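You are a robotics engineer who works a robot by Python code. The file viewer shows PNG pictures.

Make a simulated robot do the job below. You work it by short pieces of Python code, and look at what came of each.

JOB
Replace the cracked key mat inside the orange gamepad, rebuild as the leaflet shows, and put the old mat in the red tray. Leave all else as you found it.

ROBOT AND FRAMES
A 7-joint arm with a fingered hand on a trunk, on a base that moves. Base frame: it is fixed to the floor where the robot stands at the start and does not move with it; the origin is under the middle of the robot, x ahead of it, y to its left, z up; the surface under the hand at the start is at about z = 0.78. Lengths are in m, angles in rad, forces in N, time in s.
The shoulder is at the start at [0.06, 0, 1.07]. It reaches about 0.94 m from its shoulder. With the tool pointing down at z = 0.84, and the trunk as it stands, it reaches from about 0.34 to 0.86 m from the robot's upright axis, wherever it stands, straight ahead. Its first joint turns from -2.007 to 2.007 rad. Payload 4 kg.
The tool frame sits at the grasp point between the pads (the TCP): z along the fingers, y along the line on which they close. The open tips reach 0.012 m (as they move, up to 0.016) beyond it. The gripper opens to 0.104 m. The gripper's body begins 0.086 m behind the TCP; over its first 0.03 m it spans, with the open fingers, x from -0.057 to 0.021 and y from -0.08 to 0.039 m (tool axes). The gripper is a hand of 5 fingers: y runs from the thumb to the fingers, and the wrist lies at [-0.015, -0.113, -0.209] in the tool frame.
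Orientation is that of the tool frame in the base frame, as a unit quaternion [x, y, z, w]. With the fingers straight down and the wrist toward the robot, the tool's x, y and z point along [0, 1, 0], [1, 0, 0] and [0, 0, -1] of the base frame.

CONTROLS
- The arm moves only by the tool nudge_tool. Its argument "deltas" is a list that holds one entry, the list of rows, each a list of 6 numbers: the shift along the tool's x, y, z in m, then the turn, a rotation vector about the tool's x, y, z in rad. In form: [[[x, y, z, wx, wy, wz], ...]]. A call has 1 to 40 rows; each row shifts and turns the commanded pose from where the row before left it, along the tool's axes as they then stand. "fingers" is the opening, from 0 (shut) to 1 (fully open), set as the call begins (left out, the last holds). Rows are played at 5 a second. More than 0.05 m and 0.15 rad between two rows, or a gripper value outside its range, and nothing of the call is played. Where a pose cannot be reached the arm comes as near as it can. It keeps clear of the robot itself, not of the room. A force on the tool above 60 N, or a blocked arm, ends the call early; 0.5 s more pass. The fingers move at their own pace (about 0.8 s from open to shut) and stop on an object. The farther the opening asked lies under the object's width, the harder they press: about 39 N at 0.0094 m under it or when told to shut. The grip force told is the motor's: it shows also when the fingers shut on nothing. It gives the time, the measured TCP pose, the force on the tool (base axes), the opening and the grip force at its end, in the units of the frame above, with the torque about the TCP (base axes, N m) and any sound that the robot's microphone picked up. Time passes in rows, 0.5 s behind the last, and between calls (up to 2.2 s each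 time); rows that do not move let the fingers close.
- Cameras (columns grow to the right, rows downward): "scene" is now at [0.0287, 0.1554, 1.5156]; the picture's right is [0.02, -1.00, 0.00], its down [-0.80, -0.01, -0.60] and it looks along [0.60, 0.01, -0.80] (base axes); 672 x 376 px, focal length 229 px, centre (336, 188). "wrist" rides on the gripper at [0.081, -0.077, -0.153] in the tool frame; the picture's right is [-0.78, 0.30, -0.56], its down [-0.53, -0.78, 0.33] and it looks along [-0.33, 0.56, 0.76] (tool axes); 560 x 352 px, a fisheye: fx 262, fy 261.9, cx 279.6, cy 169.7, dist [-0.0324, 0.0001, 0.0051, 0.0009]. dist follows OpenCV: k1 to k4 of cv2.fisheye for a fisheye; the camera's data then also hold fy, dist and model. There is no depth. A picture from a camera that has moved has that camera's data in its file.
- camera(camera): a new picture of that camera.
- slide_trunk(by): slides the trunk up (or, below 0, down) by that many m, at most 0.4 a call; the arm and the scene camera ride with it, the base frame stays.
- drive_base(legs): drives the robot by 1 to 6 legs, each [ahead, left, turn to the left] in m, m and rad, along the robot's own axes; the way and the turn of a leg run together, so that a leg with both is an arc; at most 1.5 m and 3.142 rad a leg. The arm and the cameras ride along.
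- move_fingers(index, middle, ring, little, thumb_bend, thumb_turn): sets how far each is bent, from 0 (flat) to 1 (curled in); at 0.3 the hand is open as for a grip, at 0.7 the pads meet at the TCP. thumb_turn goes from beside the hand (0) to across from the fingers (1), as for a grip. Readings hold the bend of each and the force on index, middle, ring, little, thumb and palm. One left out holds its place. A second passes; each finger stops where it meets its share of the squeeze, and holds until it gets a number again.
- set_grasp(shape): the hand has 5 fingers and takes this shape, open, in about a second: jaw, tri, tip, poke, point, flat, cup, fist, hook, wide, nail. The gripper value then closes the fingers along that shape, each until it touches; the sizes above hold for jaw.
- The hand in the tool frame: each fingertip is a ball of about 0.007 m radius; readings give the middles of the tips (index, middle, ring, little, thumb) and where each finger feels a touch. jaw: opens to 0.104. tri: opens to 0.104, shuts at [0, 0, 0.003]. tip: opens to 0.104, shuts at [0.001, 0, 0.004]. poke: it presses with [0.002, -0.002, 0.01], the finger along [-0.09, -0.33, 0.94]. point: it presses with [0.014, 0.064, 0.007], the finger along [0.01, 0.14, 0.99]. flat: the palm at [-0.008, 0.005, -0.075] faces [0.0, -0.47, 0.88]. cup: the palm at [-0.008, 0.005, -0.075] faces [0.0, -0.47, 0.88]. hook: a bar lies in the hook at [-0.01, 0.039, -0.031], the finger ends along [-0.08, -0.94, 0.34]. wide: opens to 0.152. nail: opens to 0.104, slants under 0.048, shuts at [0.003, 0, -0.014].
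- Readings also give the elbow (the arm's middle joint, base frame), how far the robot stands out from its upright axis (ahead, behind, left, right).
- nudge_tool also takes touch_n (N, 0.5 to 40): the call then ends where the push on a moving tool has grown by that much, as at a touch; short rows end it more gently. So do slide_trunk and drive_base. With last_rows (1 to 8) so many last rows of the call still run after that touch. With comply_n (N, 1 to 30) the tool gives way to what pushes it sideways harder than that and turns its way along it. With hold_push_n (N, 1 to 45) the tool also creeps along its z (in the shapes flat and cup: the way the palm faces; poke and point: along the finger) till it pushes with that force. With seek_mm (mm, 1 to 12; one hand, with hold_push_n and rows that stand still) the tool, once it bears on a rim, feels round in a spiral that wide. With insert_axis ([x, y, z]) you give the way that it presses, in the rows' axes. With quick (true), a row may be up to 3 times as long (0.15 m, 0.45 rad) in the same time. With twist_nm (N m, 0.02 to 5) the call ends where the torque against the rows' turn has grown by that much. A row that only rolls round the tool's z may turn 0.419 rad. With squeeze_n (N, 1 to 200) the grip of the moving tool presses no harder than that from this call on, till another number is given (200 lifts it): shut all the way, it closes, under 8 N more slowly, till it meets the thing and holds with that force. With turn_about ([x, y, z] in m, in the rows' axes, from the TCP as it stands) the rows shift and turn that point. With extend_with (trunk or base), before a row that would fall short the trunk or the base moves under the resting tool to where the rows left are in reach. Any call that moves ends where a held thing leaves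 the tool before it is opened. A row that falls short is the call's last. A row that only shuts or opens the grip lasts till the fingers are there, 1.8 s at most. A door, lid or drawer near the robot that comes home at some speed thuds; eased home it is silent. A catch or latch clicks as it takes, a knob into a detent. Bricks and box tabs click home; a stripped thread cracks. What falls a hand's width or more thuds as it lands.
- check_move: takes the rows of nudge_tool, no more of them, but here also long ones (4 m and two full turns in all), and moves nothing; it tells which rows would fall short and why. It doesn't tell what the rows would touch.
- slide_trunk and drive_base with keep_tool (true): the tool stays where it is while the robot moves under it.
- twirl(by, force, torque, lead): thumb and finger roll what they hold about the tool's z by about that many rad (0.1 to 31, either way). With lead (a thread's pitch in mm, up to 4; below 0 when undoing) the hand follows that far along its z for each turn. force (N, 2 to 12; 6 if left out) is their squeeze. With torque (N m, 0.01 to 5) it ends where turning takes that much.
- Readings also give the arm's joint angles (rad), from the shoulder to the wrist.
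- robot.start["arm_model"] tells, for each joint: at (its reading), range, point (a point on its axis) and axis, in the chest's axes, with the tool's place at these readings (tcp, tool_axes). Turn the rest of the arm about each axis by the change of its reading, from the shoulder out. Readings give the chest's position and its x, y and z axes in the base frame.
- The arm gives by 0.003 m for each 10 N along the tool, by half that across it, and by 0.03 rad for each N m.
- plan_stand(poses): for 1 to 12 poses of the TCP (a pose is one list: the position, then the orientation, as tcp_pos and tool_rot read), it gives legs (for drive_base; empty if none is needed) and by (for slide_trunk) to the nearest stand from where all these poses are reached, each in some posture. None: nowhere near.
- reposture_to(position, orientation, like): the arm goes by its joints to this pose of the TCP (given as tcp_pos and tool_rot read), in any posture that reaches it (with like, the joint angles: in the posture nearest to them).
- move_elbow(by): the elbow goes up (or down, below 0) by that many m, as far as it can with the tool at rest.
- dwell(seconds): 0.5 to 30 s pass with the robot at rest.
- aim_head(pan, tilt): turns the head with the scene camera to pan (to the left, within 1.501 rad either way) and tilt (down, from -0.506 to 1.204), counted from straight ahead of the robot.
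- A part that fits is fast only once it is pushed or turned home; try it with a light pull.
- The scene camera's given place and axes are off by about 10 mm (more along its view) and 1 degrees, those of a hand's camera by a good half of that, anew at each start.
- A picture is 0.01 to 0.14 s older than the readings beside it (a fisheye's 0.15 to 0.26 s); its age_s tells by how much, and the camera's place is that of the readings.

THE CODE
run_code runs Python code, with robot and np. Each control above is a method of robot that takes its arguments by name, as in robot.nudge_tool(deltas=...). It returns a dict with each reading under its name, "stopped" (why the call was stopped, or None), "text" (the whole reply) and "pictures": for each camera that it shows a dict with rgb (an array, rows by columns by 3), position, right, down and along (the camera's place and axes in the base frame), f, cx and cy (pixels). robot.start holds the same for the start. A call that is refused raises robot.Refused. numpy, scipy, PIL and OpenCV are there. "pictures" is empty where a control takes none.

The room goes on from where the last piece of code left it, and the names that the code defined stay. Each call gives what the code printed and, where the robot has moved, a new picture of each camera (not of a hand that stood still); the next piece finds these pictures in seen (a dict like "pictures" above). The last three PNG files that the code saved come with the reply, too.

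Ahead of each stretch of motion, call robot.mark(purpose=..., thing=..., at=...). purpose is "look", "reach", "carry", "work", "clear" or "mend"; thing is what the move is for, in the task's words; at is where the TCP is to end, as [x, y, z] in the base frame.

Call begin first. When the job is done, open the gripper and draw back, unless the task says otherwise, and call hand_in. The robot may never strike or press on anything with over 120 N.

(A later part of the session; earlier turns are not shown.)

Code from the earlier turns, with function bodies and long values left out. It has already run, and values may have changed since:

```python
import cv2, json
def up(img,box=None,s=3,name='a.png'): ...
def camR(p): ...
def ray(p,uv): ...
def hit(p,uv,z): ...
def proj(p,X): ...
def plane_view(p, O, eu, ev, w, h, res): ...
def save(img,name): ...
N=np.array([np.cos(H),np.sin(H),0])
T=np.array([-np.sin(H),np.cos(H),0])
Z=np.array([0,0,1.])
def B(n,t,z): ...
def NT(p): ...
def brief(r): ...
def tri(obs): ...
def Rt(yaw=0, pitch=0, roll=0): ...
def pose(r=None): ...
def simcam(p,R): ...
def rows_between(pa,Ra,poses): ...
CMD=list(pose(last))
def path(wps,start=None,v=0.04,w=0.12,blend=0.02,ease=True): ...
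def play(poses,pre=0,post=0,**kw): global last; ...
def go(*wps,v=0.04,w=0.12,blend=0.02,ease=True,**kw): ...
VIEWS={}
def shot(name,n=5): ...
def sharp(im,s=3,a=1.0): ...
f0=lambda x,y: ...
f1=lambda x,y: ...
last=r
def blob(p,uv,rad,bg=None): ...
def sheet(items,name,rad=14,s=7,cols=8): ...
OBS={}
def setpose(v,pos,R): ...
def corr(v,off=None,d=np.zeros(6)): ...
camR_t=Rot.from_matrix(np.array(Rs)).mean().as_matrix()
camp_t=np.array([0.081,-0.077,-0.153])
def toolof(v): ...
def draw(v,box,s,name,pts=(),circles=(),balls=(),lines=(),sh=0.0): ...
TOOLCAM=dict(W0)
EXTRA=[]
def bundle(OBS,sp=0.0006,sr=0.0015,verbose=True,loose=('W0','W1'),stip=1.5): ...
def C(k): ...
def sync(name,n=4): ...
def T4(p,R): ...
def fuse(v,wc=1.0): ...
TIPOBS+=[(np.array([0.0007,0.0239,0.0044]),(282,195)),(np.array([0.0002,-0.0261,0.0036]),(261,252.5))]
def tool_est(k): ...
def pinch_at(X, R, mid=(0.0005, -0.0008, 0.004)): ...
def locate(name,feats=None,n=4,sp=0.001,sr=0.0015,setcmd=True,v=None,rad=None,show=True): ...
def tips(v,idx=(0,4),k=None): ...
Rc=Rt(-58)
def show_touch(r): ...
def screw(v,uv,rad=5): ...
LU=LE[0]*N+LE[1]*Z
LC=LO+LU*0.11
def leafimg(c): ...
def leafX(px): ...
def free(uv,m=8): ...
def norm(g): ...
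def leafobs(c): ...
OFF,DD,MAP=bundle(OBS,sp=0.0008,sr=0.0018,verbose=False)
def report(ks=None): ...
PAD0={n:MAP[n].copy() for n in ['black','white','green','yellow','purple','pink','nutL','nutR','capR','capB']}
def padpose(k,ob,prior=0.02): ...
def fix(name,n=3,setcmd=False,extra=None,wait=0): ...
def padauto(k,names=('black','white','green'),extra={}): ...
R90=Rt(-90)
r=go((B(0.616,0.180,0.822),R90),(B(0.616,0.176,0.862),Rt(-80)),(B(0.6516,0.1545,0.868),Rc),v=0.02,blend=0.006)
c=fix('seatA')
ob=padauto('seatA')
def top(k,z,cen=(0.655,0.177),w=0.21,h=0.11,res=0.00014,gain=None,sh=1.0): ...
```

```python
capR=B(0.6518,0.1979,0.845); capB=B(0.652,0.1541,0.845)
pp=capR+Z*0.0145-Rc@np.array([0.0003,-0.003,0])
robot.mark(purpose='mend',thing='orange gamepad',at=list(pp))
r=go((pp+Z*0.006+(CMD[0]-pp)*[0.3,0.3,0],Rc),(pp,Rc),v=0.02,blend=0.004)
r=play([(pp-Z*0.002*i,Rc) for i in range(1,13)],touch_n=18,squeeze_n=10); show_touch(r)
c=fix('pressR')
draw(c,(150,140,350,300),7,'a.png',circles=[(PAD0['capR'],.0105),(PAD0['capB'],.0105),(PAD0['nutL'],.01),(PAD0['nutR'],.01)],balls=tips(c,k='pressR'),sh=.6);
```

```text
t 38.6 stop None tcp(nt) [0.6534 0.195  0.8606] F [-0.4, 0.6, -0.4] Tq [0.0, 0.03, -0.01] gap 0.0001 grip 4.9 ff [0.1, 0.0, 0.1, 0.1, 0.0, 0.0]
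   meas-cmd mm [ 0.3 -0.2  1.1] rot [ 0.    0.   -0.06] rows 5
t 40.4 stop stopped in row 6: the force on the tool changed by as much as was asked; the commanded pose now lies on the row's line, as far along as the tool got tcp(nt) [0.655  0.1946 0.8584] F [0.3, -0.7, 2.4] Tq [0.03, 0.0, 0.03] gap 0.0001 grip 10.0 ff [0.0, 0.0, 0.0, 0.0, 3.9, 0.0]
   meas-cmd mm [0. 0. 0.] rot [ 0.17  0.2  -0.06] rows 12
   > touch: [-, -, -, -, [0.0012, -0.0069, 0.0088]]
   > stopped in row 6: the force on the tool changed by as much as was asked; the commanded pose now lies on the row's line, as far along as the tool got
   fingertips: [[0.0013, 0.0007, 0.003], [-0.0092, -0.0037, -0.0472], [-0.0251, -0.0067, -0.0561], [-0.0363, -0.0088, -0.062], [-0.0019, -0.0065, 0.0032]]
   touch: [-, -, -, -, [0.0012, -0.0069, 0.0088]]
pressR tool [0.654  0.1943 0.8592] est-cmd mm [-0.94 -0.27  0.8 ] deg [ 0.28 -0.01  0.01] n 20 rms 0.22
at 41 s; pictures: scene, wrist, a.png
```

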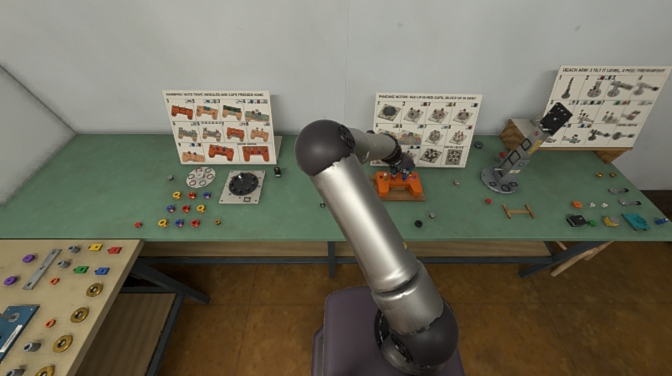

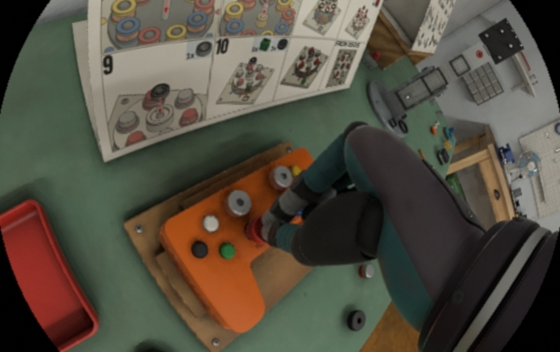

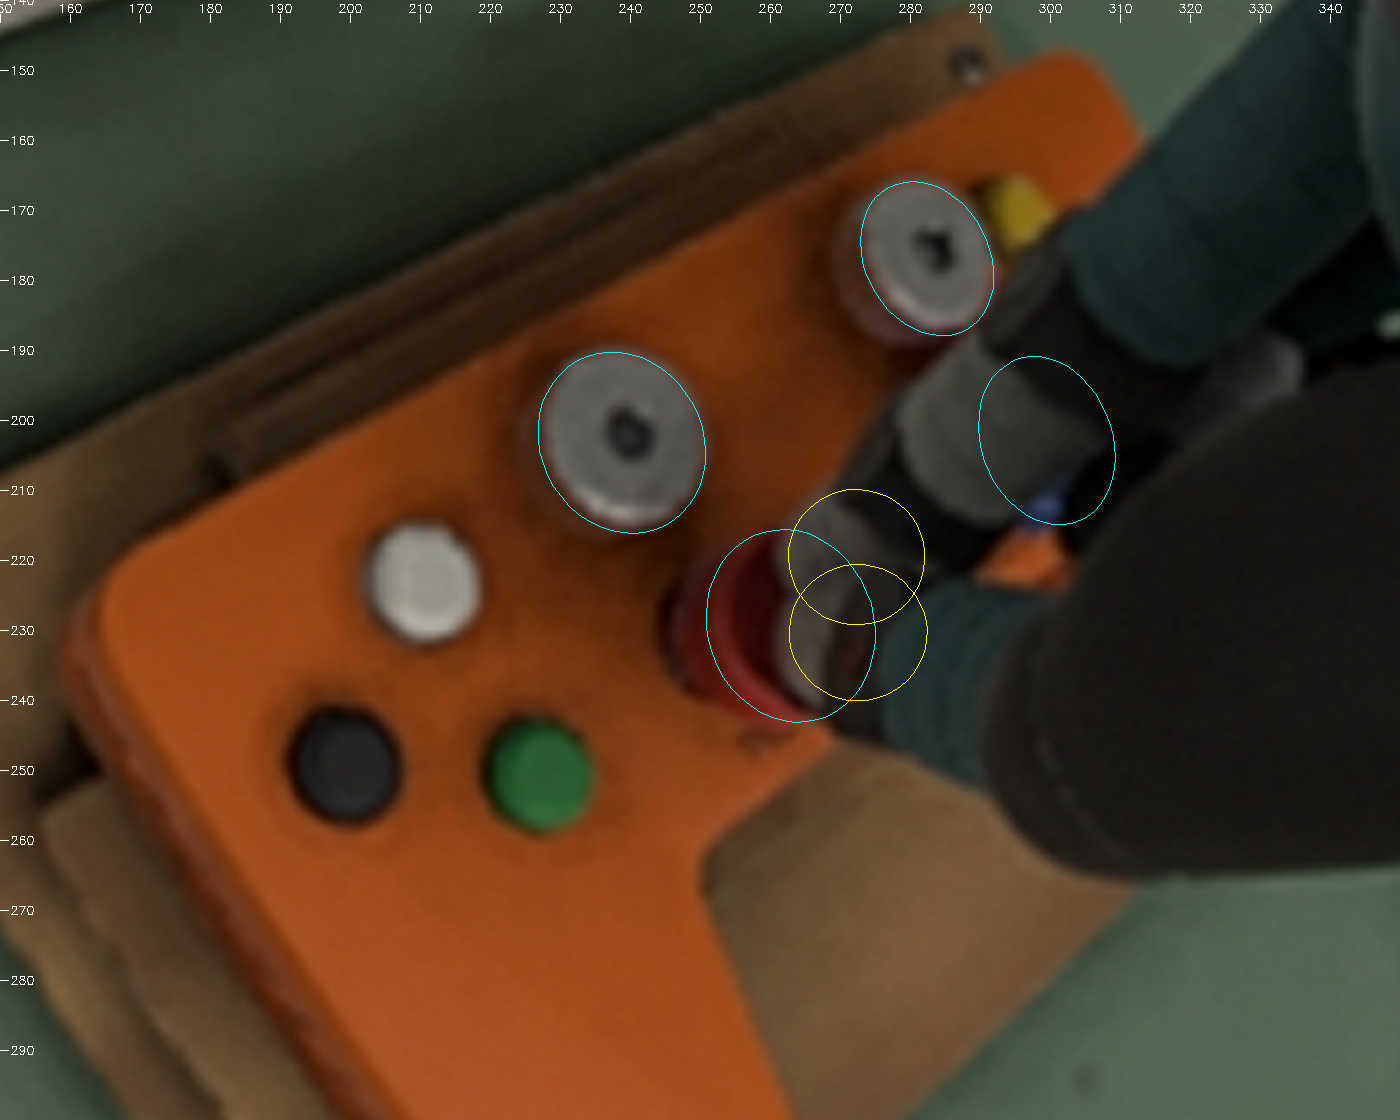

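```python
CMD[0],CMD[1]=tool_est('pressR')[0]*0.5+CMD[0]*0.5,Rc
gR=pinch_at(B(0.6522,0.1978,0.8418),Rc,mid=(0.0005,-0.0005,0.004))
robot.mark(purpose='reach',thing='red stick cap',at=list(gR[0]))
r=play([(CMD[0]+Z*0.004,Rc)],fingers=0.0)
r=play([(gR[0]+Z*0.017,Rc)]*3+[(gR[0]+Z*h,Rc) for h in (0.010,0.004,0.0)],fingers=0.32)
c=fix('atR')
draw(c,(200,160,320,280),9,'a.png',circles=[(capR,.0105),(capB,.0105),(PAD0['nutL'],.01),(PAD0['nutR'],.01)],balls=tips(c,k='atR'),sh=.6);
```

```text
t 41.4 stop None tcp(nt) [0.6532 0.1943 0.8625] F [-0.3, -0.1, -0.6] Tq [0.01, -0.05, -0.02] gap 0.0001 grip 10.4 ff [0.1, 0.0, 0.1, 0.0, 0.0, 0.0]
   meas-cmd mm [-1.3 -0.1 -0.3] rot [ 0.06  0.15 -0.06] rows 1
t 43.0 stop None tcp(nt) [0.6511 0.1968 0.8452] F [-0.4, 0.2, -0.6] Tq [-0.02, 0.01, -0.02] gap 0.0342 grip 0.1 ff [0.0, 0.0, 0.0, 0.1, 0.1, 0.1]
   meas-cmd mm [-0.9 -0.3 -0.6] rot [ 0.06  0.15 -0.06] rows 6
atR tool [0.6502 0.197  0.8481] est-cmd mm [-1.84 -0.14  2.35] deg [0.12 0.03 0.01] n 16 rms 0.24
at 43 s; pictures: scene, wrist, a.png
```

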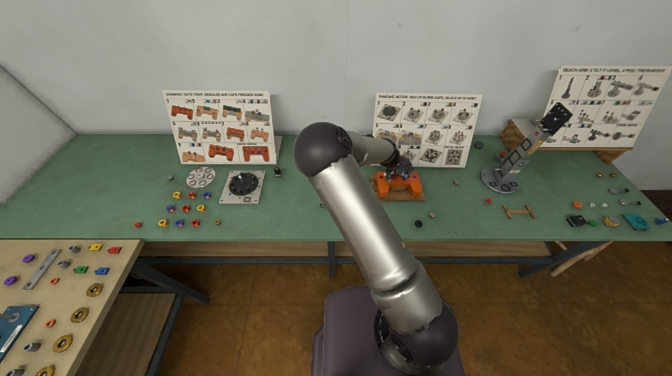

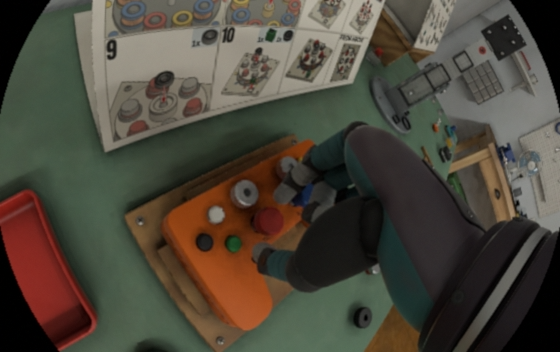

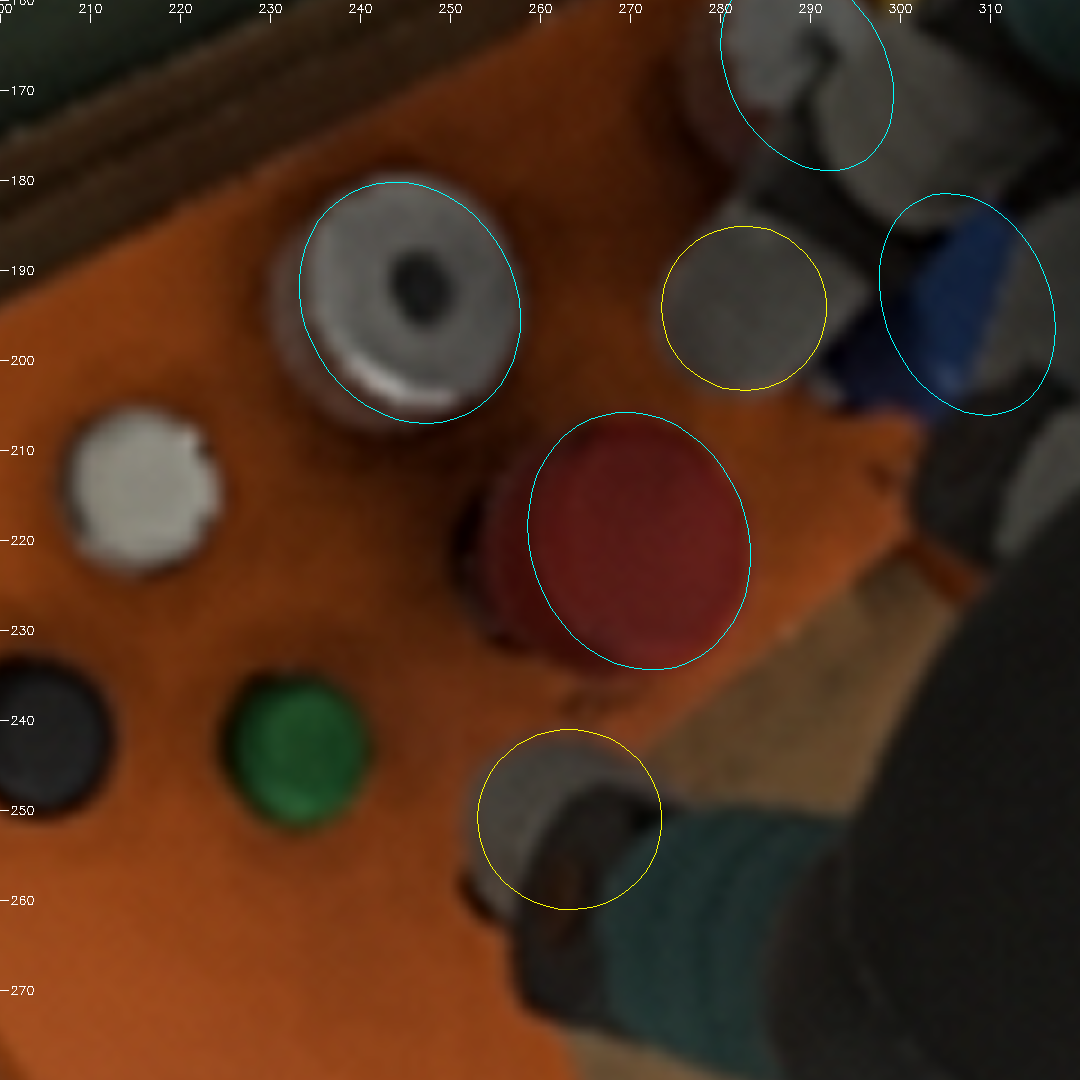

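```python
def shot(name,n=3,maxn=14):
    # wait till two pictures in a row agree, then average
    prev=None;ps=[]
    for i in range(maxn):
        q=robot.camera(camera='wrist')['pictures']['wrist']; g=cv2.GaussianBlur(q['rgb'].astype(np.float32).mean(2),(0,0),1.2)
        if prev is not None:
            g2=g*prev.mean()/g.mean(); d=np.percentile(np.abs(g2-prev),99.5)
            if d>SETTLE: ps=[]
            SD.append(round(float(d),1))
        ps.append(q); prev=g
        if len(ps)>=n+1: break
    ps=ps[-n:]; p=dict(ps[-1])
    p['rgb']=np.mean([q['rgb'].astype(float) for q in ps],0).round().astype(np.uint8)
    p['cmd']=(CMD[0].copy(),CMD[1].copy()); p['meas']=pose(last); p['read']=last; p['given']=(p['position'].copy(),camR(p)); VIEWS[name]=p
    return p
SETTLE=4.0;SD=[]
c=fix('atR'); print(SD)
draw(c,(200,160,320,280),9,'a.png',circles=[(capR,.0105),(capB,.0105),(PAD0['nutL'],.01),(PAD0['nutR'],.01)],balls=tips(c,k='atR'),sh=.6);
print(NT(gR[0]))
```

```text
atR tool [0.6502 0.197  0.8481] est-cmd mm [-1.84 -0.15  2.34] deg [0.12 0.03 0.01] n 16 rms 0.25
[2.6, 1.0, 1.8]
[0.652  0.1971 0.8458]
at 43 s; pictures: a.png
```

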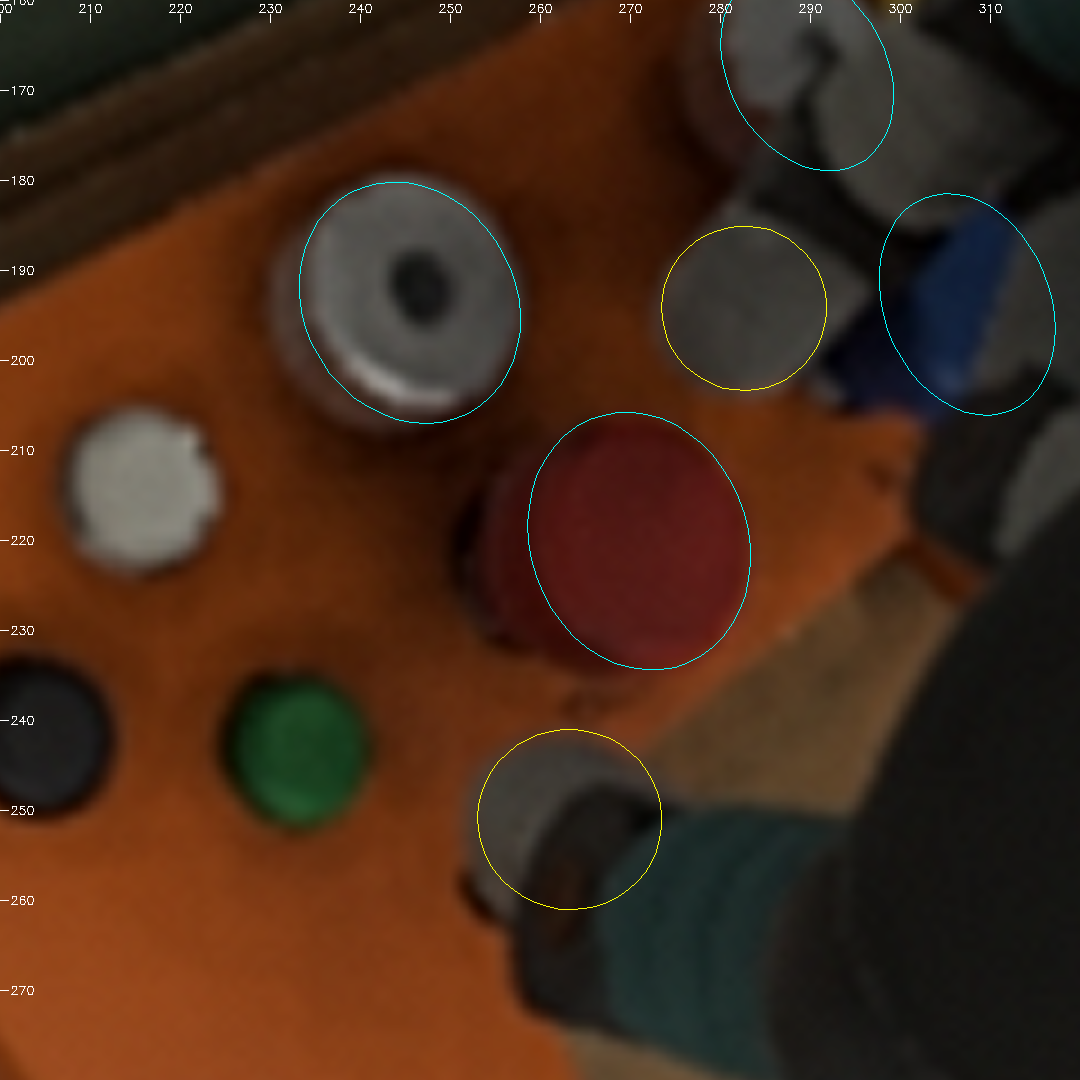

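```python
from scipy.sparse import lil_matrix
LOADED={'upB','downB','slideB','pushA','pressR'}
for k in LOADED: fuse(VIEWS[k],0.0)
def bundle(OBS,sp=0.0008,sr=0.0018,loose=('W0','W1'),stip=1.5,skip=()):
    ks=[k for k in OBS if k not in skip]; names=[n for n in dict.fromkeys(n for k in ks for n in OBS[k]) if sum(n in OBS[k] for k in ks)>=2]
    X0=np.array([MAP[n] if n in MAP else tri([(C(k),OBS[k][n]) for k in ks if n in OBS[k]])[0] for n in names])
    idx={k:[names.index(n) for n in OBS[k] if n in names] for k in ks}; U={k:np.array([OBS[k][n] for n in OBS[k] if n in names]) for k in ks}
    Li=[i for i,n in enumerate(names) if n[0]=='L']; LN=np.cross(T,LU); nk=len(ks)
    TP=np.array([t[0] for t in TIPOBS]);TU=np.array([t[1] for t in TIPOBS])
    def vres(k,off,d,X):
        f=2.5 if k in loose else 1
        return np.r_[d[:3]/sp/f,d[3:]/sr/f,((np.atleast_2d(proj(corr(VIEWS[k],off,d),X[idx[k]]))-U[k])/0.3).ravel()]
    def gres(off,pl,X):
        Y=X[Li]-LC
        return np.concatenate([off[:3]/0.004,off[3:]/0.008,(proj(corr(TOOLCAM,off),TP)-TU).ravel()/stip,(Y@LN-pl[0]-pl[1]*(Y@T)-pl[2]*(Y@LU))/0.0002]+[np.atleast_1d(f(off,dict(zip(names,X)))) for f in EXTRA])
    off=OFF.copy(); D=np.array([DD.get(k,np.zeros(6)) for k in ks]); X=X0.copy(); pl=np.zeros(3); npar=9+6*nk+3*len(names); h=1e-6; ox=9+6*nk
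    for it in range(8):
        Js=[];rs=[]
        r0=gres(off,pl,X); J=np.zeros((len(r0),npar))
        for j in range(6): o=off.copy();o[j]+=h; J[:,j]=(gres(o,pl,X)-r0)/h
        for j in range(3): o=pl.copy();o[j]+=h; J[:,6+j]=(gres(off,o,X)-r0)/h
        for j in range(X.size): o=X.copy();o.flat[j]+=h; J[:,ox+j]=(gres(off,pl,o)-r0)/h
        Js.append(J);rs.append(r0)
        for a,k in enumerate(ks):
            r0=vres(k,off,D[a],X); J=np.zeros((len(r0),npar))
            for j in range(6):
                o=off.copy();o[j]+=h; J[:,j]=(vres(k,o,D[a],X)-r0)/h
                o=D[a].copy();o[j]+=h; J[:,9+6*a+j]=(vres(k,off,o,X)-r0)/h
            for j in range(3):
                o=X.copy();o[:,j]+=h; g=((vres(k,off,D[a],o)-r0)/h)[6:].reshape(-1,2)
                for m,i in enumerate(idx[k]): J[6+2*m:8+2*m,ox+3*i+j]=g[m]
            Js.append(J);rs.append(r0)
        J=np.vstack(Js);r_=np.concatenate(rs); w_=(1+(r_/2)**2)**-0.25
        Hs=(J*w_[:,None]).T@(J*w_[:,None]); dx=-np.linalg.solve(Hs,(J*w_[:,None]).T@(r_*w_))
        off+=dx[:6];pl+=dx[6:9];D+=dx[9:ox].reshape(-1,6);X+=dx[ox:].reshape(-1,3)
    sd=np.sqrt(np.diag(np.linalg.inv(Hs)))
    print('off',off[:3]*1000,np.degrees(off[3:]),'sd',sd[:3]*1000,np.degrees(sd[3:6]),'plane',pl,'chi',(r_**2).sum(),len(r_),'tips',(rs[0][6:6+2*len(TP)]*stip).round(1))
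    DD.update(dict(zip(ks,D))); MAP.update(dict(zip(names,X))); OFF[:]=off
bundle(OBS); report()
for n in MAP:
    if n[0]!='L': print(n,NT(MAP[n]))
```

```text
off [ 1.3807 -0.9186  4.0322] [ 0.1756  0.4366 -0.4126] sd [0.6752 0.6329 1.0884] [0.154  0.1559 0.1266] plane [-0.0246  0.0132 -0.0541] chi 126.61235007856342 753 tips [ 0.1 -0.2 -1.1 -1.2 -0.2  0.3  0.4  0.8 -0.7 -1.1 -0.2  1.5]
W0 12 rms 0.29 max 0.66
W1 12 rms 0.25 max 0.60
way1 12 rms 0.17 max 0.34 [0.6786 0.3705 0.931 ] [-1.4  0.5  1. ] [ 0.09 -0.21  0.25]
hov1 22 rms 0.22 max 0.43 [0.6457 0.1588 0.9111] [-2.3  0.8  1.1] [ 0.15  0.05 -0.03]
leaf 2 rms 0.05 max 0.08 [0.7186 0.7491 0.9901] [-1.4 -0.9  0.1] [-0.15  0.1   0.  ]
preB 37 rms 0.19 max 0.86 [0.6528 0.1536 0.8695] [-0.3 -1.1  1.7] [-0.11 -0.12 -0.1 ]
atB 32 rms 0.12 max 0.34 [0.6516 0.1538 0.8462] [-0.  -0.1 -0.1] [-0.06  0.04  0.1 ]
gripB2 20 rms 0.08 max 0.16 [0.6517 0.154  0.8451] [ 0.2  0.  -0.2] [-0.09  0.06  0.15]
upB 27 rms 0.10 max 0.29 [0.6524 0.154  0.8641] [ 0.8  0.1 -3.2] [-0.17  0.12  0.16]
downB 25 rms 0.12 max 0.46 [0.653  0.1544 0.8494] [1.4 0.4 4.1] [-0.09 -0.25  0.19]
slideB 24 rms 0.06 max 0.14 [0.6574 0.1537 0.8498] [-1.1 -0.2  1.5] [-0.08 -0.11  0.13]
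frontA 14 rms 0.12 max 0.33 [0.6121 0.186  0.8731] [0.1 0.  1.1] [0.01 0.02 0.06]
pushA 6 rms 0.13 max 0.21 [0.626  0.1804 0.82  ] [-7.   0.4  1. ] [-0.14  0.17 -0.1 ]
seatA 26 rms 0.07 max 0.13 [0.6515 0.1537 0.8674] [-0.1 -0.8 -0.6] [-0.01  0.03 -0.02]
pressR 20 rms 0.09 max 0.16 [0.6544 0.1943 0.8592] [-0.5 -0.3  0.8] [ 0.27 -0.11  0.01]
atR 16 rms 0.12 max 0.29 [0.6507 0.1969 0.8481] [-1.3 -0.2  2.3] [ 0.06 -0.   -0.02]
black [0.6625 0.2442 0.8267]
white [0.6739 0.2268 0.83  ]
green [0.6504 0.2262 0.8275]
yellow [0.6743 0.1265 0.8313]
purple [0.6628 0.1089 0.8285]
pink [0.65   0.1264 0.8306]
nutL [0.6777 0.2012 0.8386]
nutR [0.6781 0.1511 0.8387]
capR [0.6517 0.1976 0.8439]
capB [0.6519 0.1538 0.8445]
sFL [0.5829 0.2704 0.794 ]
sBR [0.7014 0.0834 0.7943]
disc [0.589  0.3297 0.7928]
bear [0.5549 0.4769 0.7844]
redtop [0.8297 0.5642 0.7919]
lab1 [0.7266 0.5025 0.7964]
lab2 [0.515  0.3039 0.7998]
sBL [0.6995 0.2709 0.7933]
captop [0.7053 0.6715 0.8226]
at 43 s; pictures: none, as the robot has not moved
```

```python
v=VIEWS['atR']; p,R=v['raw']; print(NT(p-(R@camR_t.T)@camp_t))
CMD[0]=CMD[0]+B(-0.0012,0,0.0016)
r=play([gR],post=3,fingers=0.0,squeeze_n=7); show_touch(r)
robot.mark(purpose='work',thing='red stick cap',at=list(gR[0]+Z*0.006))
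r=play([(gR[0]+Z*h,Rc) for h in (0.001,0.002,0.003,0.004,0.005,0.006)],post=2); show_touch(r)
c=fix('pullR')
draw(c,(180,150,320,280),9,'a.png',circles=[(capR,.0105),(capB,.0105),(PAD0['nutL'],.01),(PAD0['nutR'],.01)],balls=tips(c,k='pullR'),sh=.6);
```

```text
[0.6501 0.1973 0.8451]
t 44.4 stop None tcp(nt) [0.6516 0.1962 0.8423] F [0.7, -0.6, 0.8] Tq [-0.01, -0.03, 0.02] gap 0.0195 grip 6.5 ff [5.9, 0.0, 0.0, 0.1, 5.4, 0.1]
   meas-cmd mm [-0.5 -0.9 -3.5] rot [ 0.    0.   -0.06] rows 4
   > mean force: [0.27, 0.0, 0.06]
   > touch: [[0.001, 0.0097, 0.0042], -, -, -, [-0.0001, -0.0115, 0.0034]]
   fingertips: [[0.0015, 0.0147, 0.0052], [-0.0082, -0.0038, -0.0503], [-0.0241, -0.0079, -0.0578], [-0.0358, -0.0093, -0.0631], [0.001, -0.0174, 0.0023]]
   touch: [[0.001, 0.0097, 0.0042], -, -, -, [-0.0001, -0.0115, 0.0034]]
t 46.2 stop None tcp(nt) [0.6524 0.1962 0.8477] F [0.4, -0.8, -3.9] Tq [0.0, -0.02, -0.02] gap 0.0186 grip 7.0 ff [6.1, 0.0, 0.0, 0.0, 5.2, 0.0]
   meas-cmd mm [ 0.3 -0.9 -4.1] rot [ 0.05 -0.11  0.09] rows 8
   > mean force: [-0.12, -1.23, -3.6]
   > touch: [[0.0015, 0.0099, 0.0033], -, -, -, [0.0011, -0.0102, 0.0033]]
   > heard: snap
   fingertips: [[0.0011, 0.0151, 0.0036], [-0.0078, -0.0033, -0.0589], [-0.0257, -0.0047, -0.0643], [-0.0372, -0.006, -0.0707], [-0.0004, -0.0157, 0.0014]]
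   touch: [[0.0015, 0.0099, 0.0033], -, -, -, [0.0011, -0.0102, 0.0033]]
pullR tool [0.6519 0.1966 0.8487] est-cmd mm [-0.18 -0.51 -3.1 ] deg [ 0.02  0.04 -0.03] n 14 rms 0.15
at 46 s; pictures: scene, wrist, a.png
```

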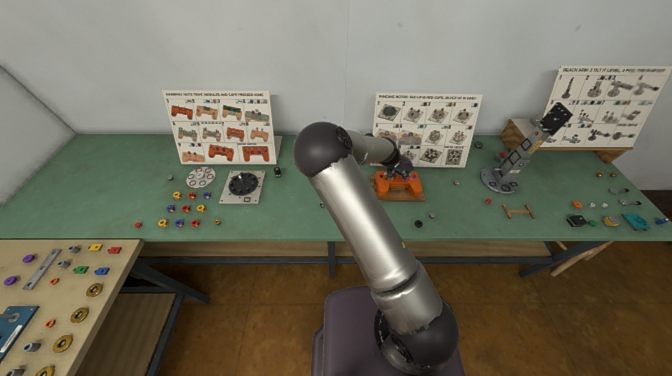

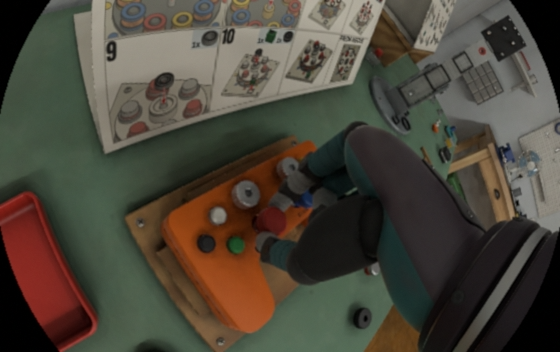

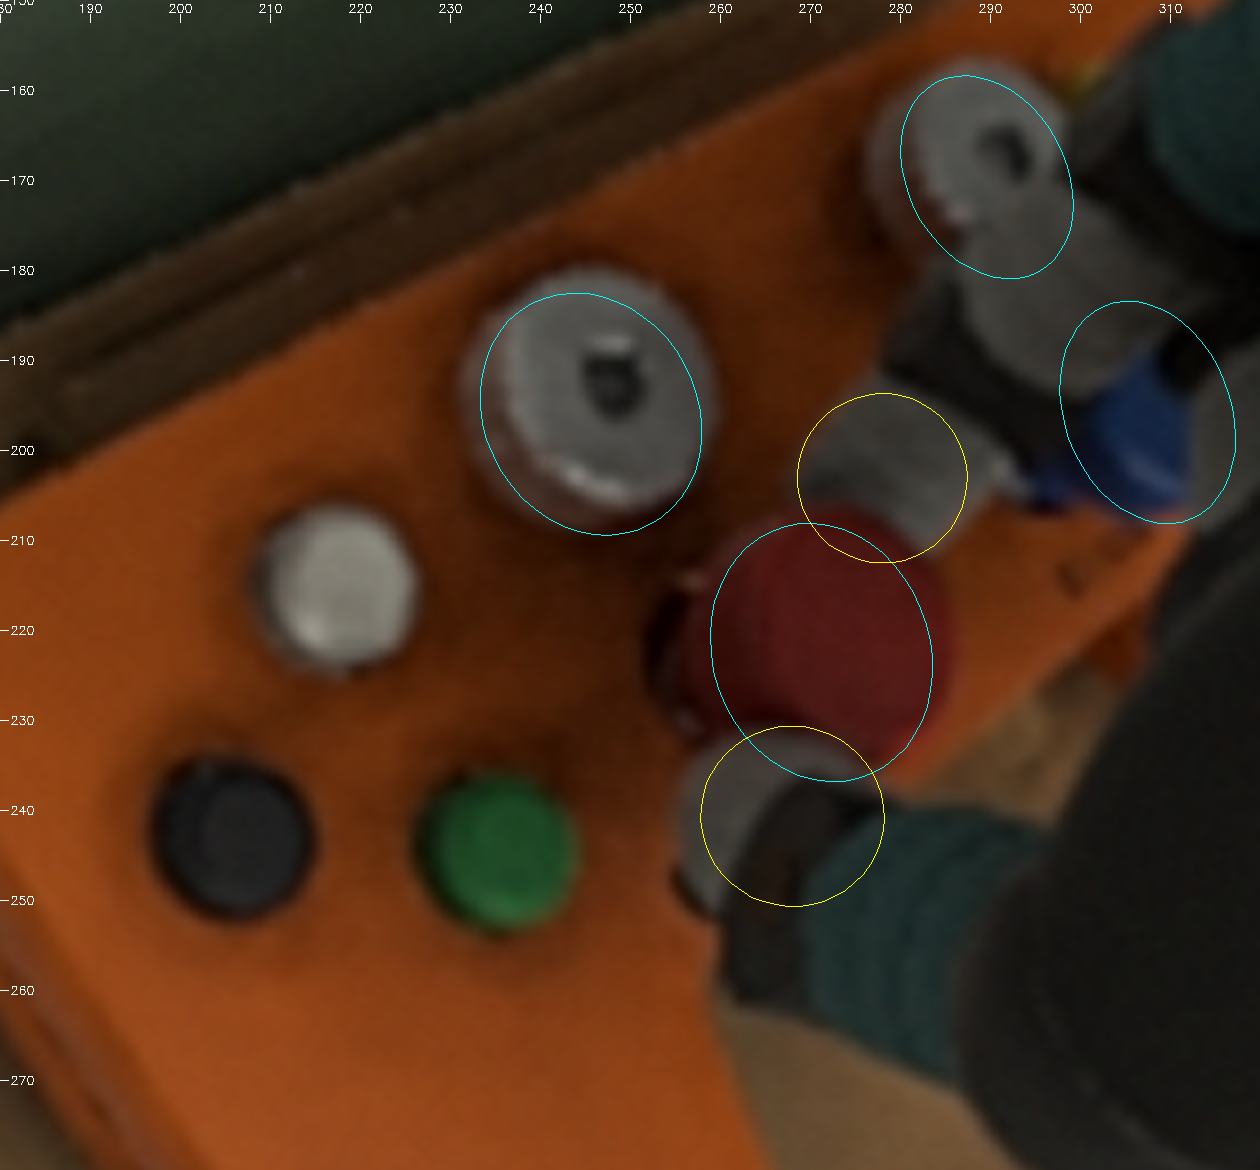

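```python
PAD0={n:MAP[n].copy() for n in ['black','white','green','yellow','purple','pink','nutL','nutR','capR','capB']}
ob=padauto('pullR',extra={'nutL':(248,192.8),'nutR':(291.4,167.3),'capR':(274.5,220.5)})
x=padpose('pullR',ob)
ob=padauto('atR',extra={'nutL':(246.5,192),'nutR':(290.7,166.5),'capR':(271.7,220)})
x=padpose('atR',ob)
save(np.vstack([top('pressR',0.826,cen=(0.645,0.19),h=0.125,gain=.7,res=0.00016),top('pullR',0.826,cen=(0.645,0.19),h=0.125,gain=.7,res=0.00016)]),'a.png')
a=draw(C('atR'),(110,180,300,352),4.5,None,sh=.6);b=draw(C('pullR'),(110,180,300,352),4.5,None,sh=.6)
save((255*(np.hstack([a,b])/255.)**.7).astype(np.uint8),'b.png')
```

```text
pullR shift mm [0.6 0.3 2.7] turn deg (about n,t,z) [ 1.7  0.2 -0.3] err [0.1 0.5 0.5 0.5 0.1 0.8]
     front mid [0.6 0.5 2.8]
     back mid [0.6 0.2 2.5]
     left [1.  0.4 5.2]
     right [0.2 0.5 0.2]
     capB [ 0.6 -1.   2. ]
atR shift mm [ 1.4 -0.9  0.2] turn deg (about n,t,z) [-0.  -1.2 -0.2] err [0.4 0.8 0.4 0.2 0.  0.5]
     front mid [ 1.5 -0.8 -0.4]
     back mid [ 1.5 -1.1  0.8]
     left [ 1.8 -0.9 -0.1]
     right [ 1.1 -0.9 -0. ]
     capB [ 0.4 -0.9  0.1]
at 46 s; pictures: a.png, b.png
```

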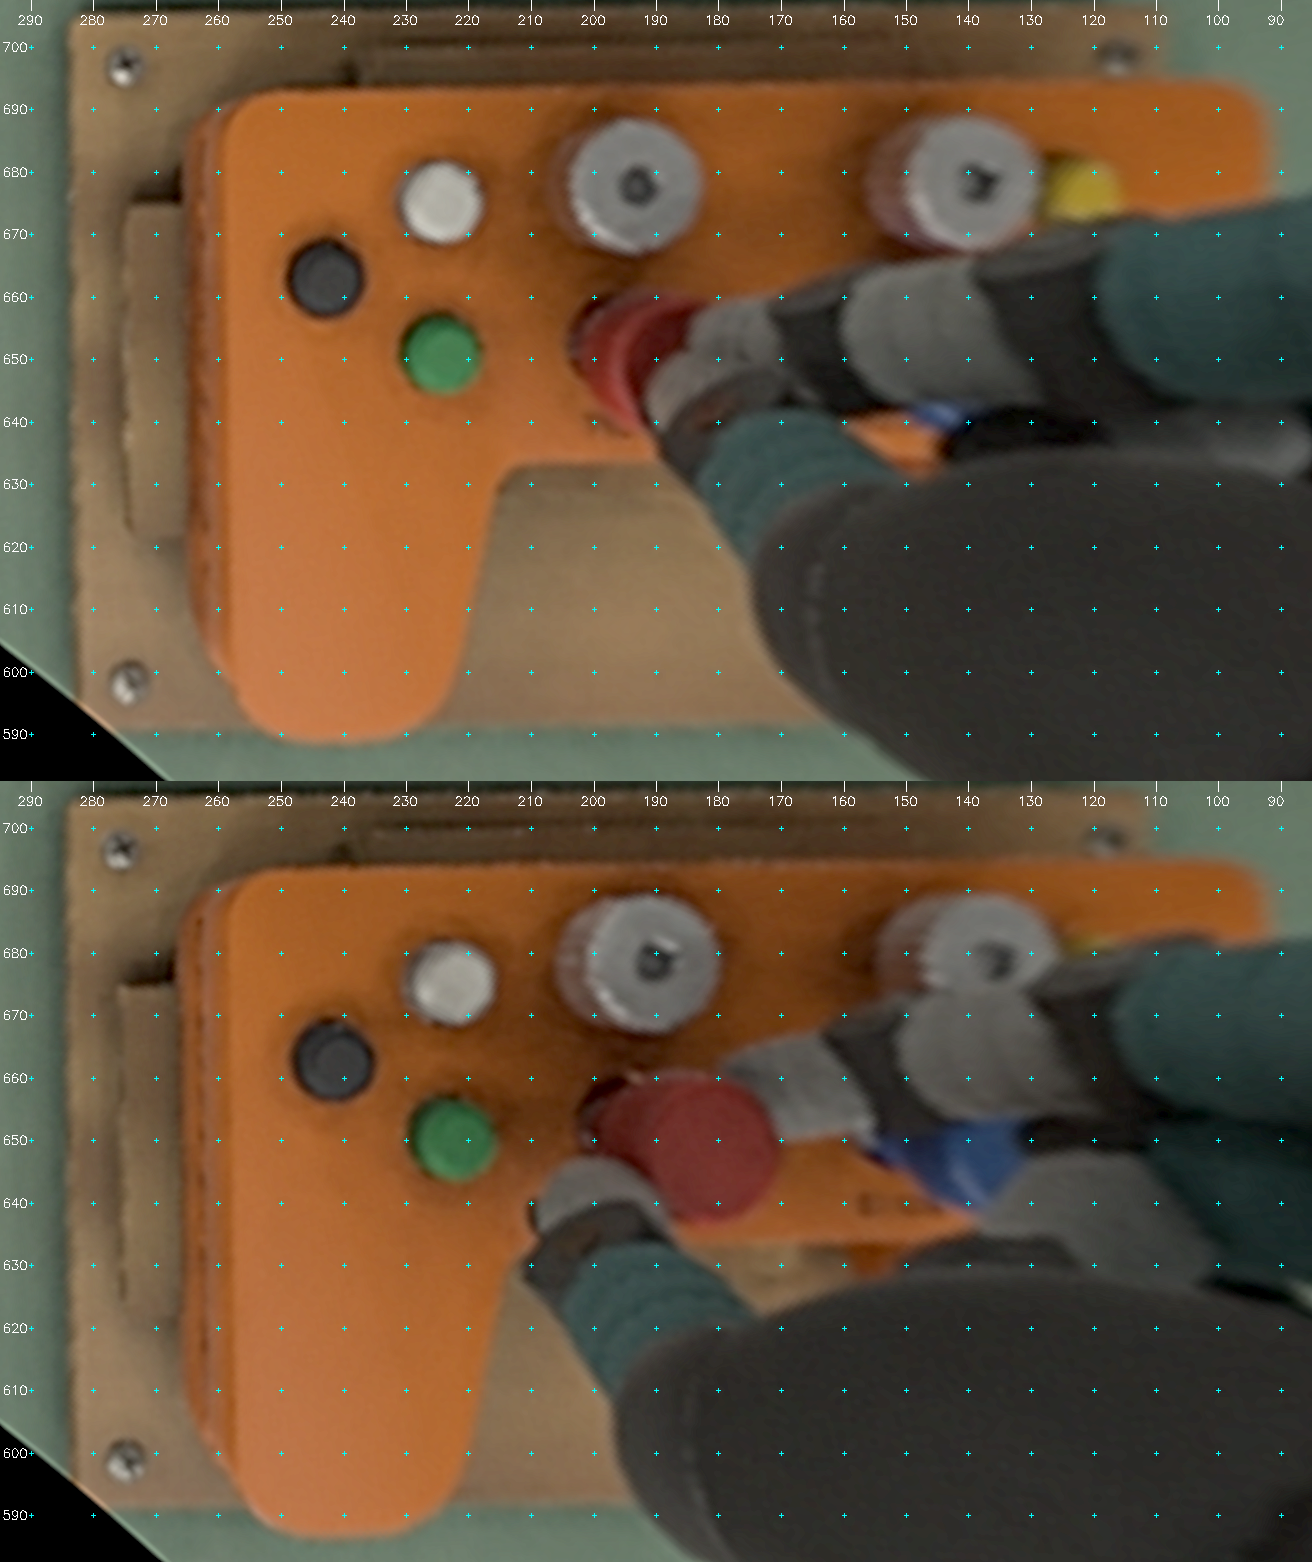

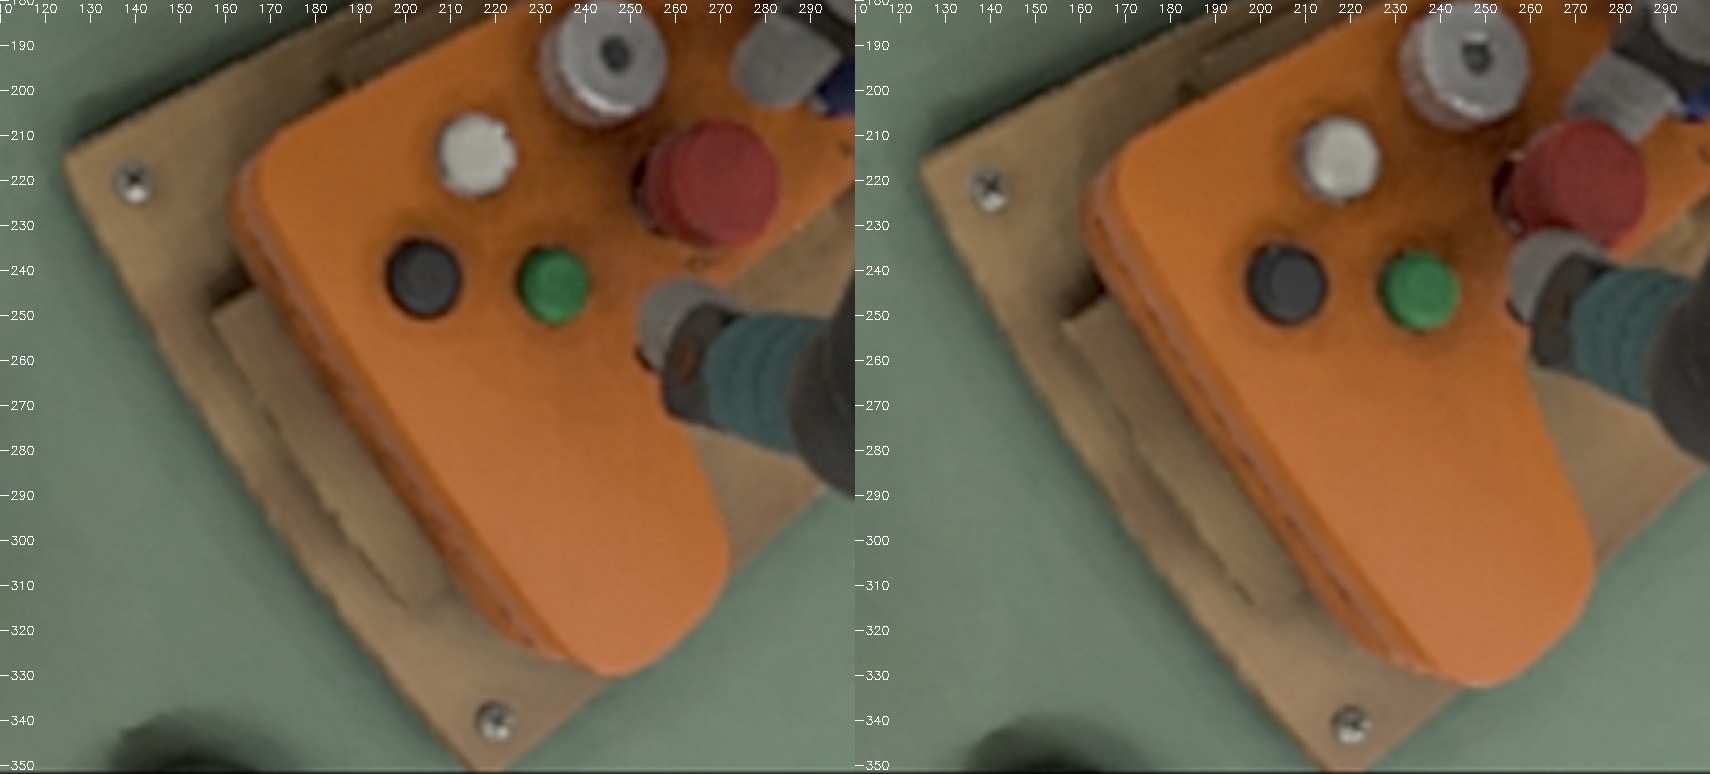

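```python
CMD[0]=CMD[0]-Z*0.0016
robot.mark(purpose='mend',thing='orange gamepad',at=list(CMD[0]-Z*0.01))
p=CMD[0].copy()
r=play([(p-Z*h-N*0.0005,Rc) for h in (0.0015,0.003,0.0045,0.006,0.0075,0.009,0.0105,0.012)],post=2); show_touch(r)
c=fix('lowR')
ob=padauto('lowR'); 
for n in ob: print(n,ob[n]-proj(c,PAD0[n]))
draw(c,(180,150,320,280),9,'a.png',circles=[(PAD0['capR'],.0105),(PAD0['capB'],.0105),(PAD0['nutL'],.01),(PAD0['nutR'],.01)],balls=tips(c,k='lowR'),sh=.6);
save(top('lowR',0.826,cen=(0.645,0.19),h=0.125,gain=.7,res=0.00016),'b.png')
```

```text
t 48.3 stop None tcp(nt) [0.6521 0.1982 0.8422] F [-0.7, 0.2, 10.4] Tq [0.0, 0.01, 0.05] gap 0.0184 grip 7.1 ff [6.5, 0.1, 0.1, 0.0, 7.7, 0.0]
   meas-cmd mm [0.5 1.1 4. ] rot [-0.14  0.32 -0.06] rows 10
   > mean force: [-1.81, 1.09, 9.21]
   > touch: [[0.0003, 0.0104, 0.0042], -, -, -, [0.0009, -0.0106, 0.0025]]
   fingertips: [[-0.0002, 0.0141, 0.0031], [-0.0078, -0.0033, -0.0589], [-0.025, -0.0037, -0.0645], [-0.0372, -0.006, -0.0707], [0.0005, -0.0166, 0.0032]]
   touch: [[0.0003, 0.0104, 0.0042], -, -, -, [0.0009, -0.0106, 0.0025]]
lowR tool [0.6515 0.1968 0.842 ] est-cmd mm [-0.   -0.35  3.78] deg [ 0.   -0.21  0.04] n 11 rms 0.12
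black [-0.6224 -1.1265]
white [-1.5113 -0.8724]
green [-0.4404 -1.1878]
at 48 s; pictures: scene, wrist, a.png, b.png
```

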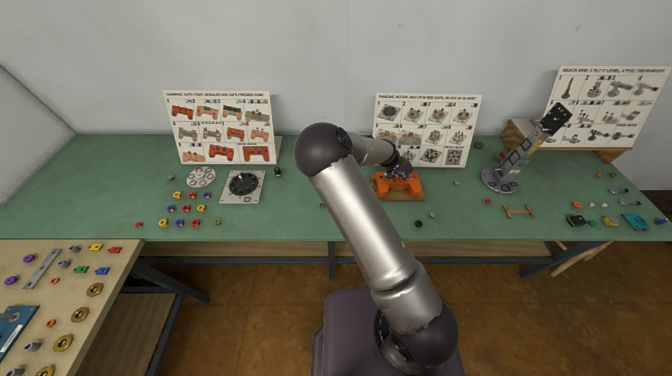

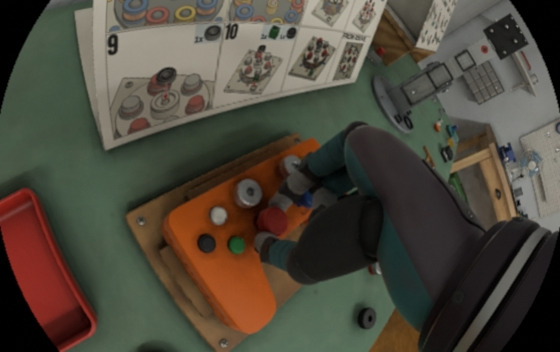

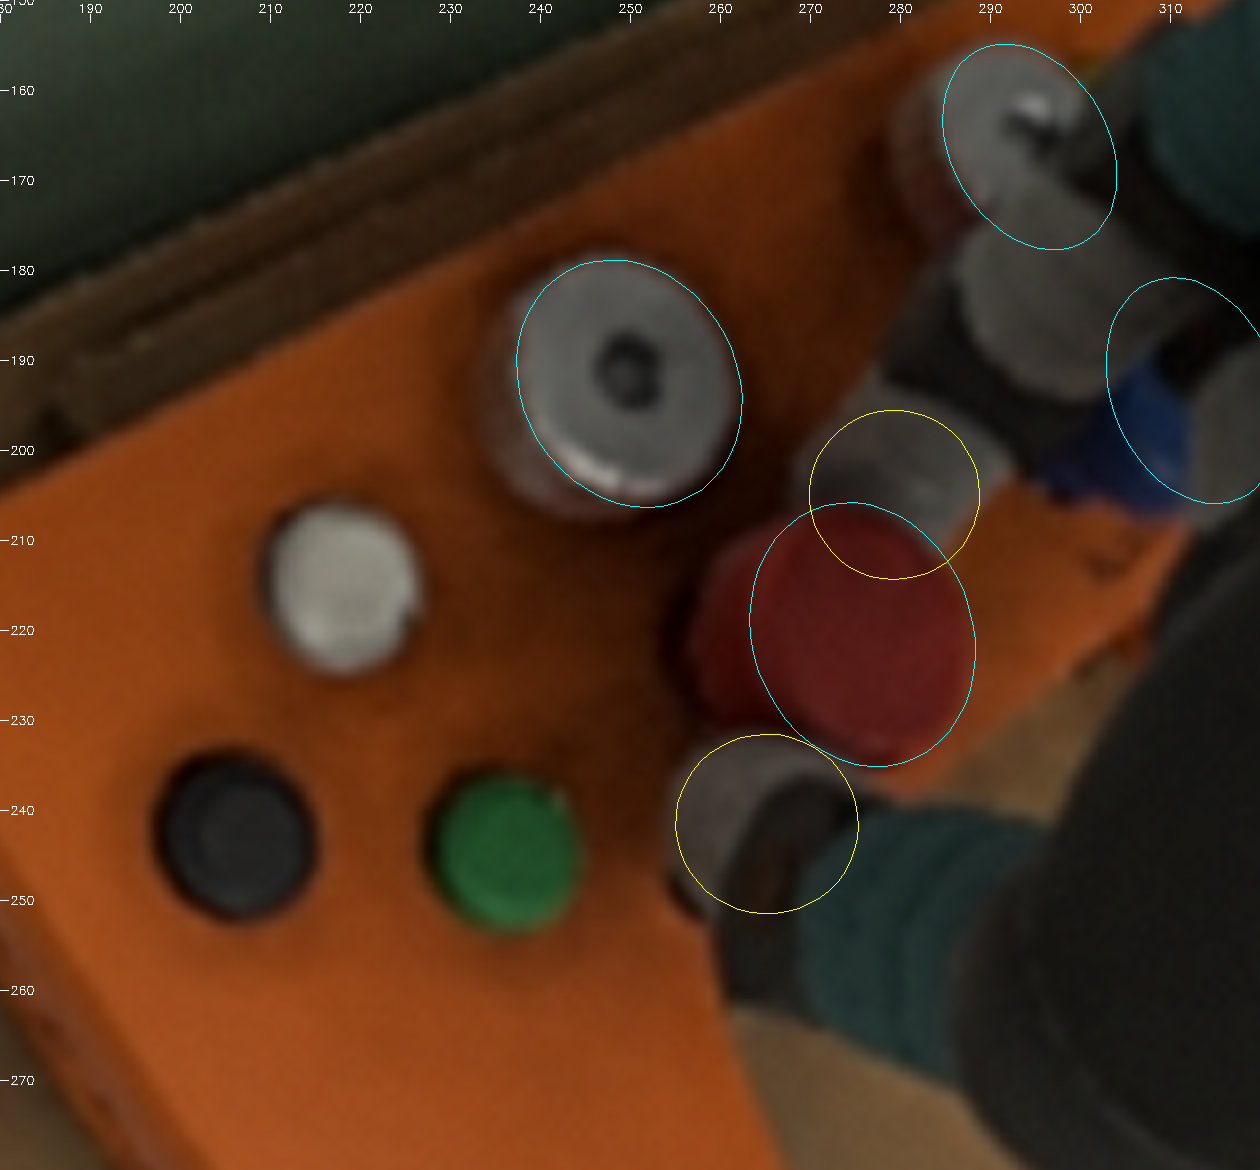

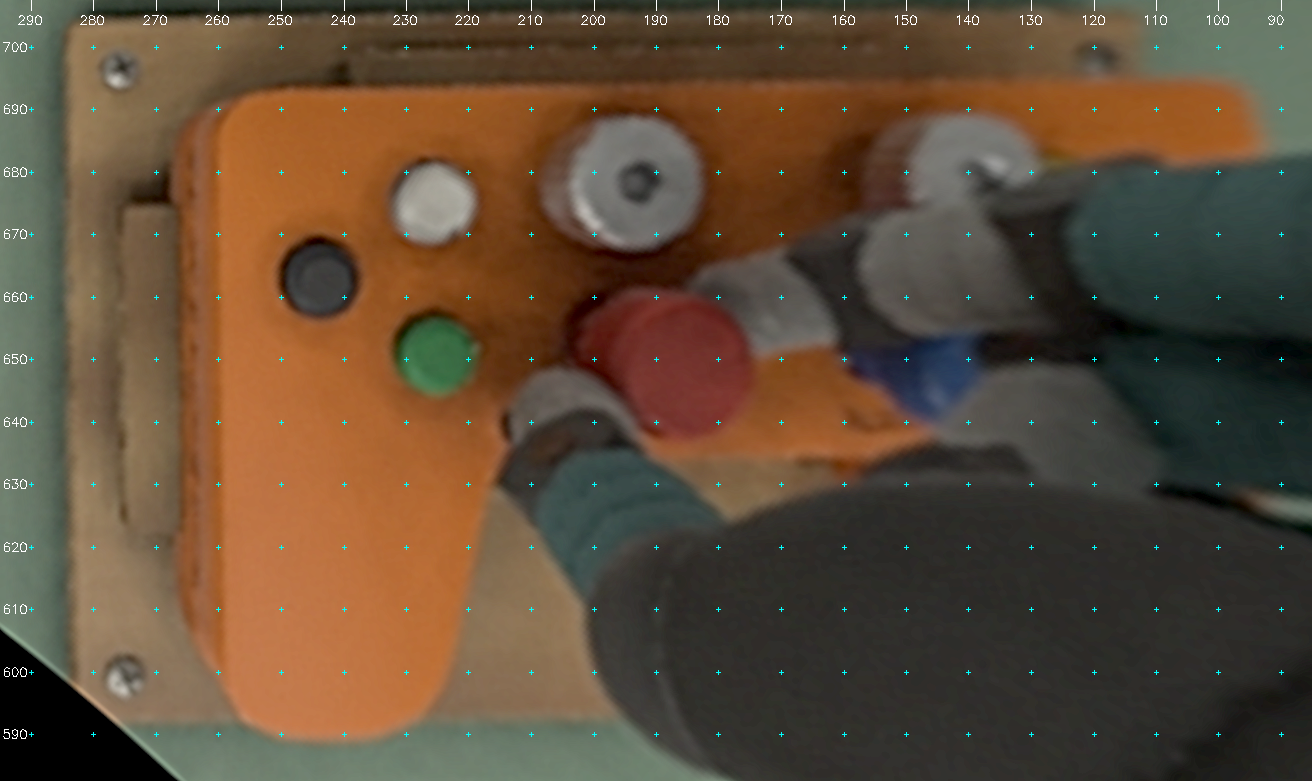

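```python
p=CMD[0].copy()
r=play([(p+Z*0.002,Rc),(p+Z*0.004-N*0.001,Rc),(p+Z*0.005-N*0.002,Rc),(p+Z*0.005-N*0.003,Rc),(p+Z*0.005-N*0.004,Rc)],post=2); show_touch(r)
c=fix('fwdR')
ob=padauto('fwdR'); 
for n in ob: print(n,ob[n]-proj(c,PAD0[n]))
save(np.vstack([top('atB',0.826,cen=(0.645,0.19),h=0.125,gain=.7,res=0.00016),top('fwdR',0.826,cen=(0.645,0.19),h=0.125,gain=.7,res=0.00016)]),'b.png')
```

```text
t 50.0 stop None tcp(nt) [0.648  0.1983 0.844 ] F [2.2, 1.4, 0.9] Tq [0.03, -0.01, 0.02] gap 0.0174 grip 7.0 ff [7.1, 0.0, 0.0, 0.0, 5.9, 0.1]
   meas-cmd mm [0.4 1.2 0.8] rot [-0.05  0.11 -0.06] rows 7
   > mean force: [1.84, 0.42, 1.53]
   > touch: [[0.0001, 0.0099, 0.0047], -, -, -, [0.0011, -0.0093, 0.0032]]
   fingertips: [[0.0, 0.015, 0.0033], [-0.0078, -0.0033, -0.0589], [-0.025, -0.0037, -0.0645], [-0.0372, -0.006, -0.0707], [0.0022, -0.0157, 0.0038]]
   touch: [[0.0001, 0.0099, 0.0047], -, -, -, [0.0011, -0.0093, 0.0032]]
fwdR tool [0.6486 0.1969 0.8436] est-cmd mm [ 1.03 -0.2   0.38] deg [ 0.03 -0.09  0.07] n 13 rms 0.11
black [1.0352 0.8609]
white [0.7267 0.9059]
green [1.1316 0.6386]
at 50 s; pictures: scene, wrist, b.png
```

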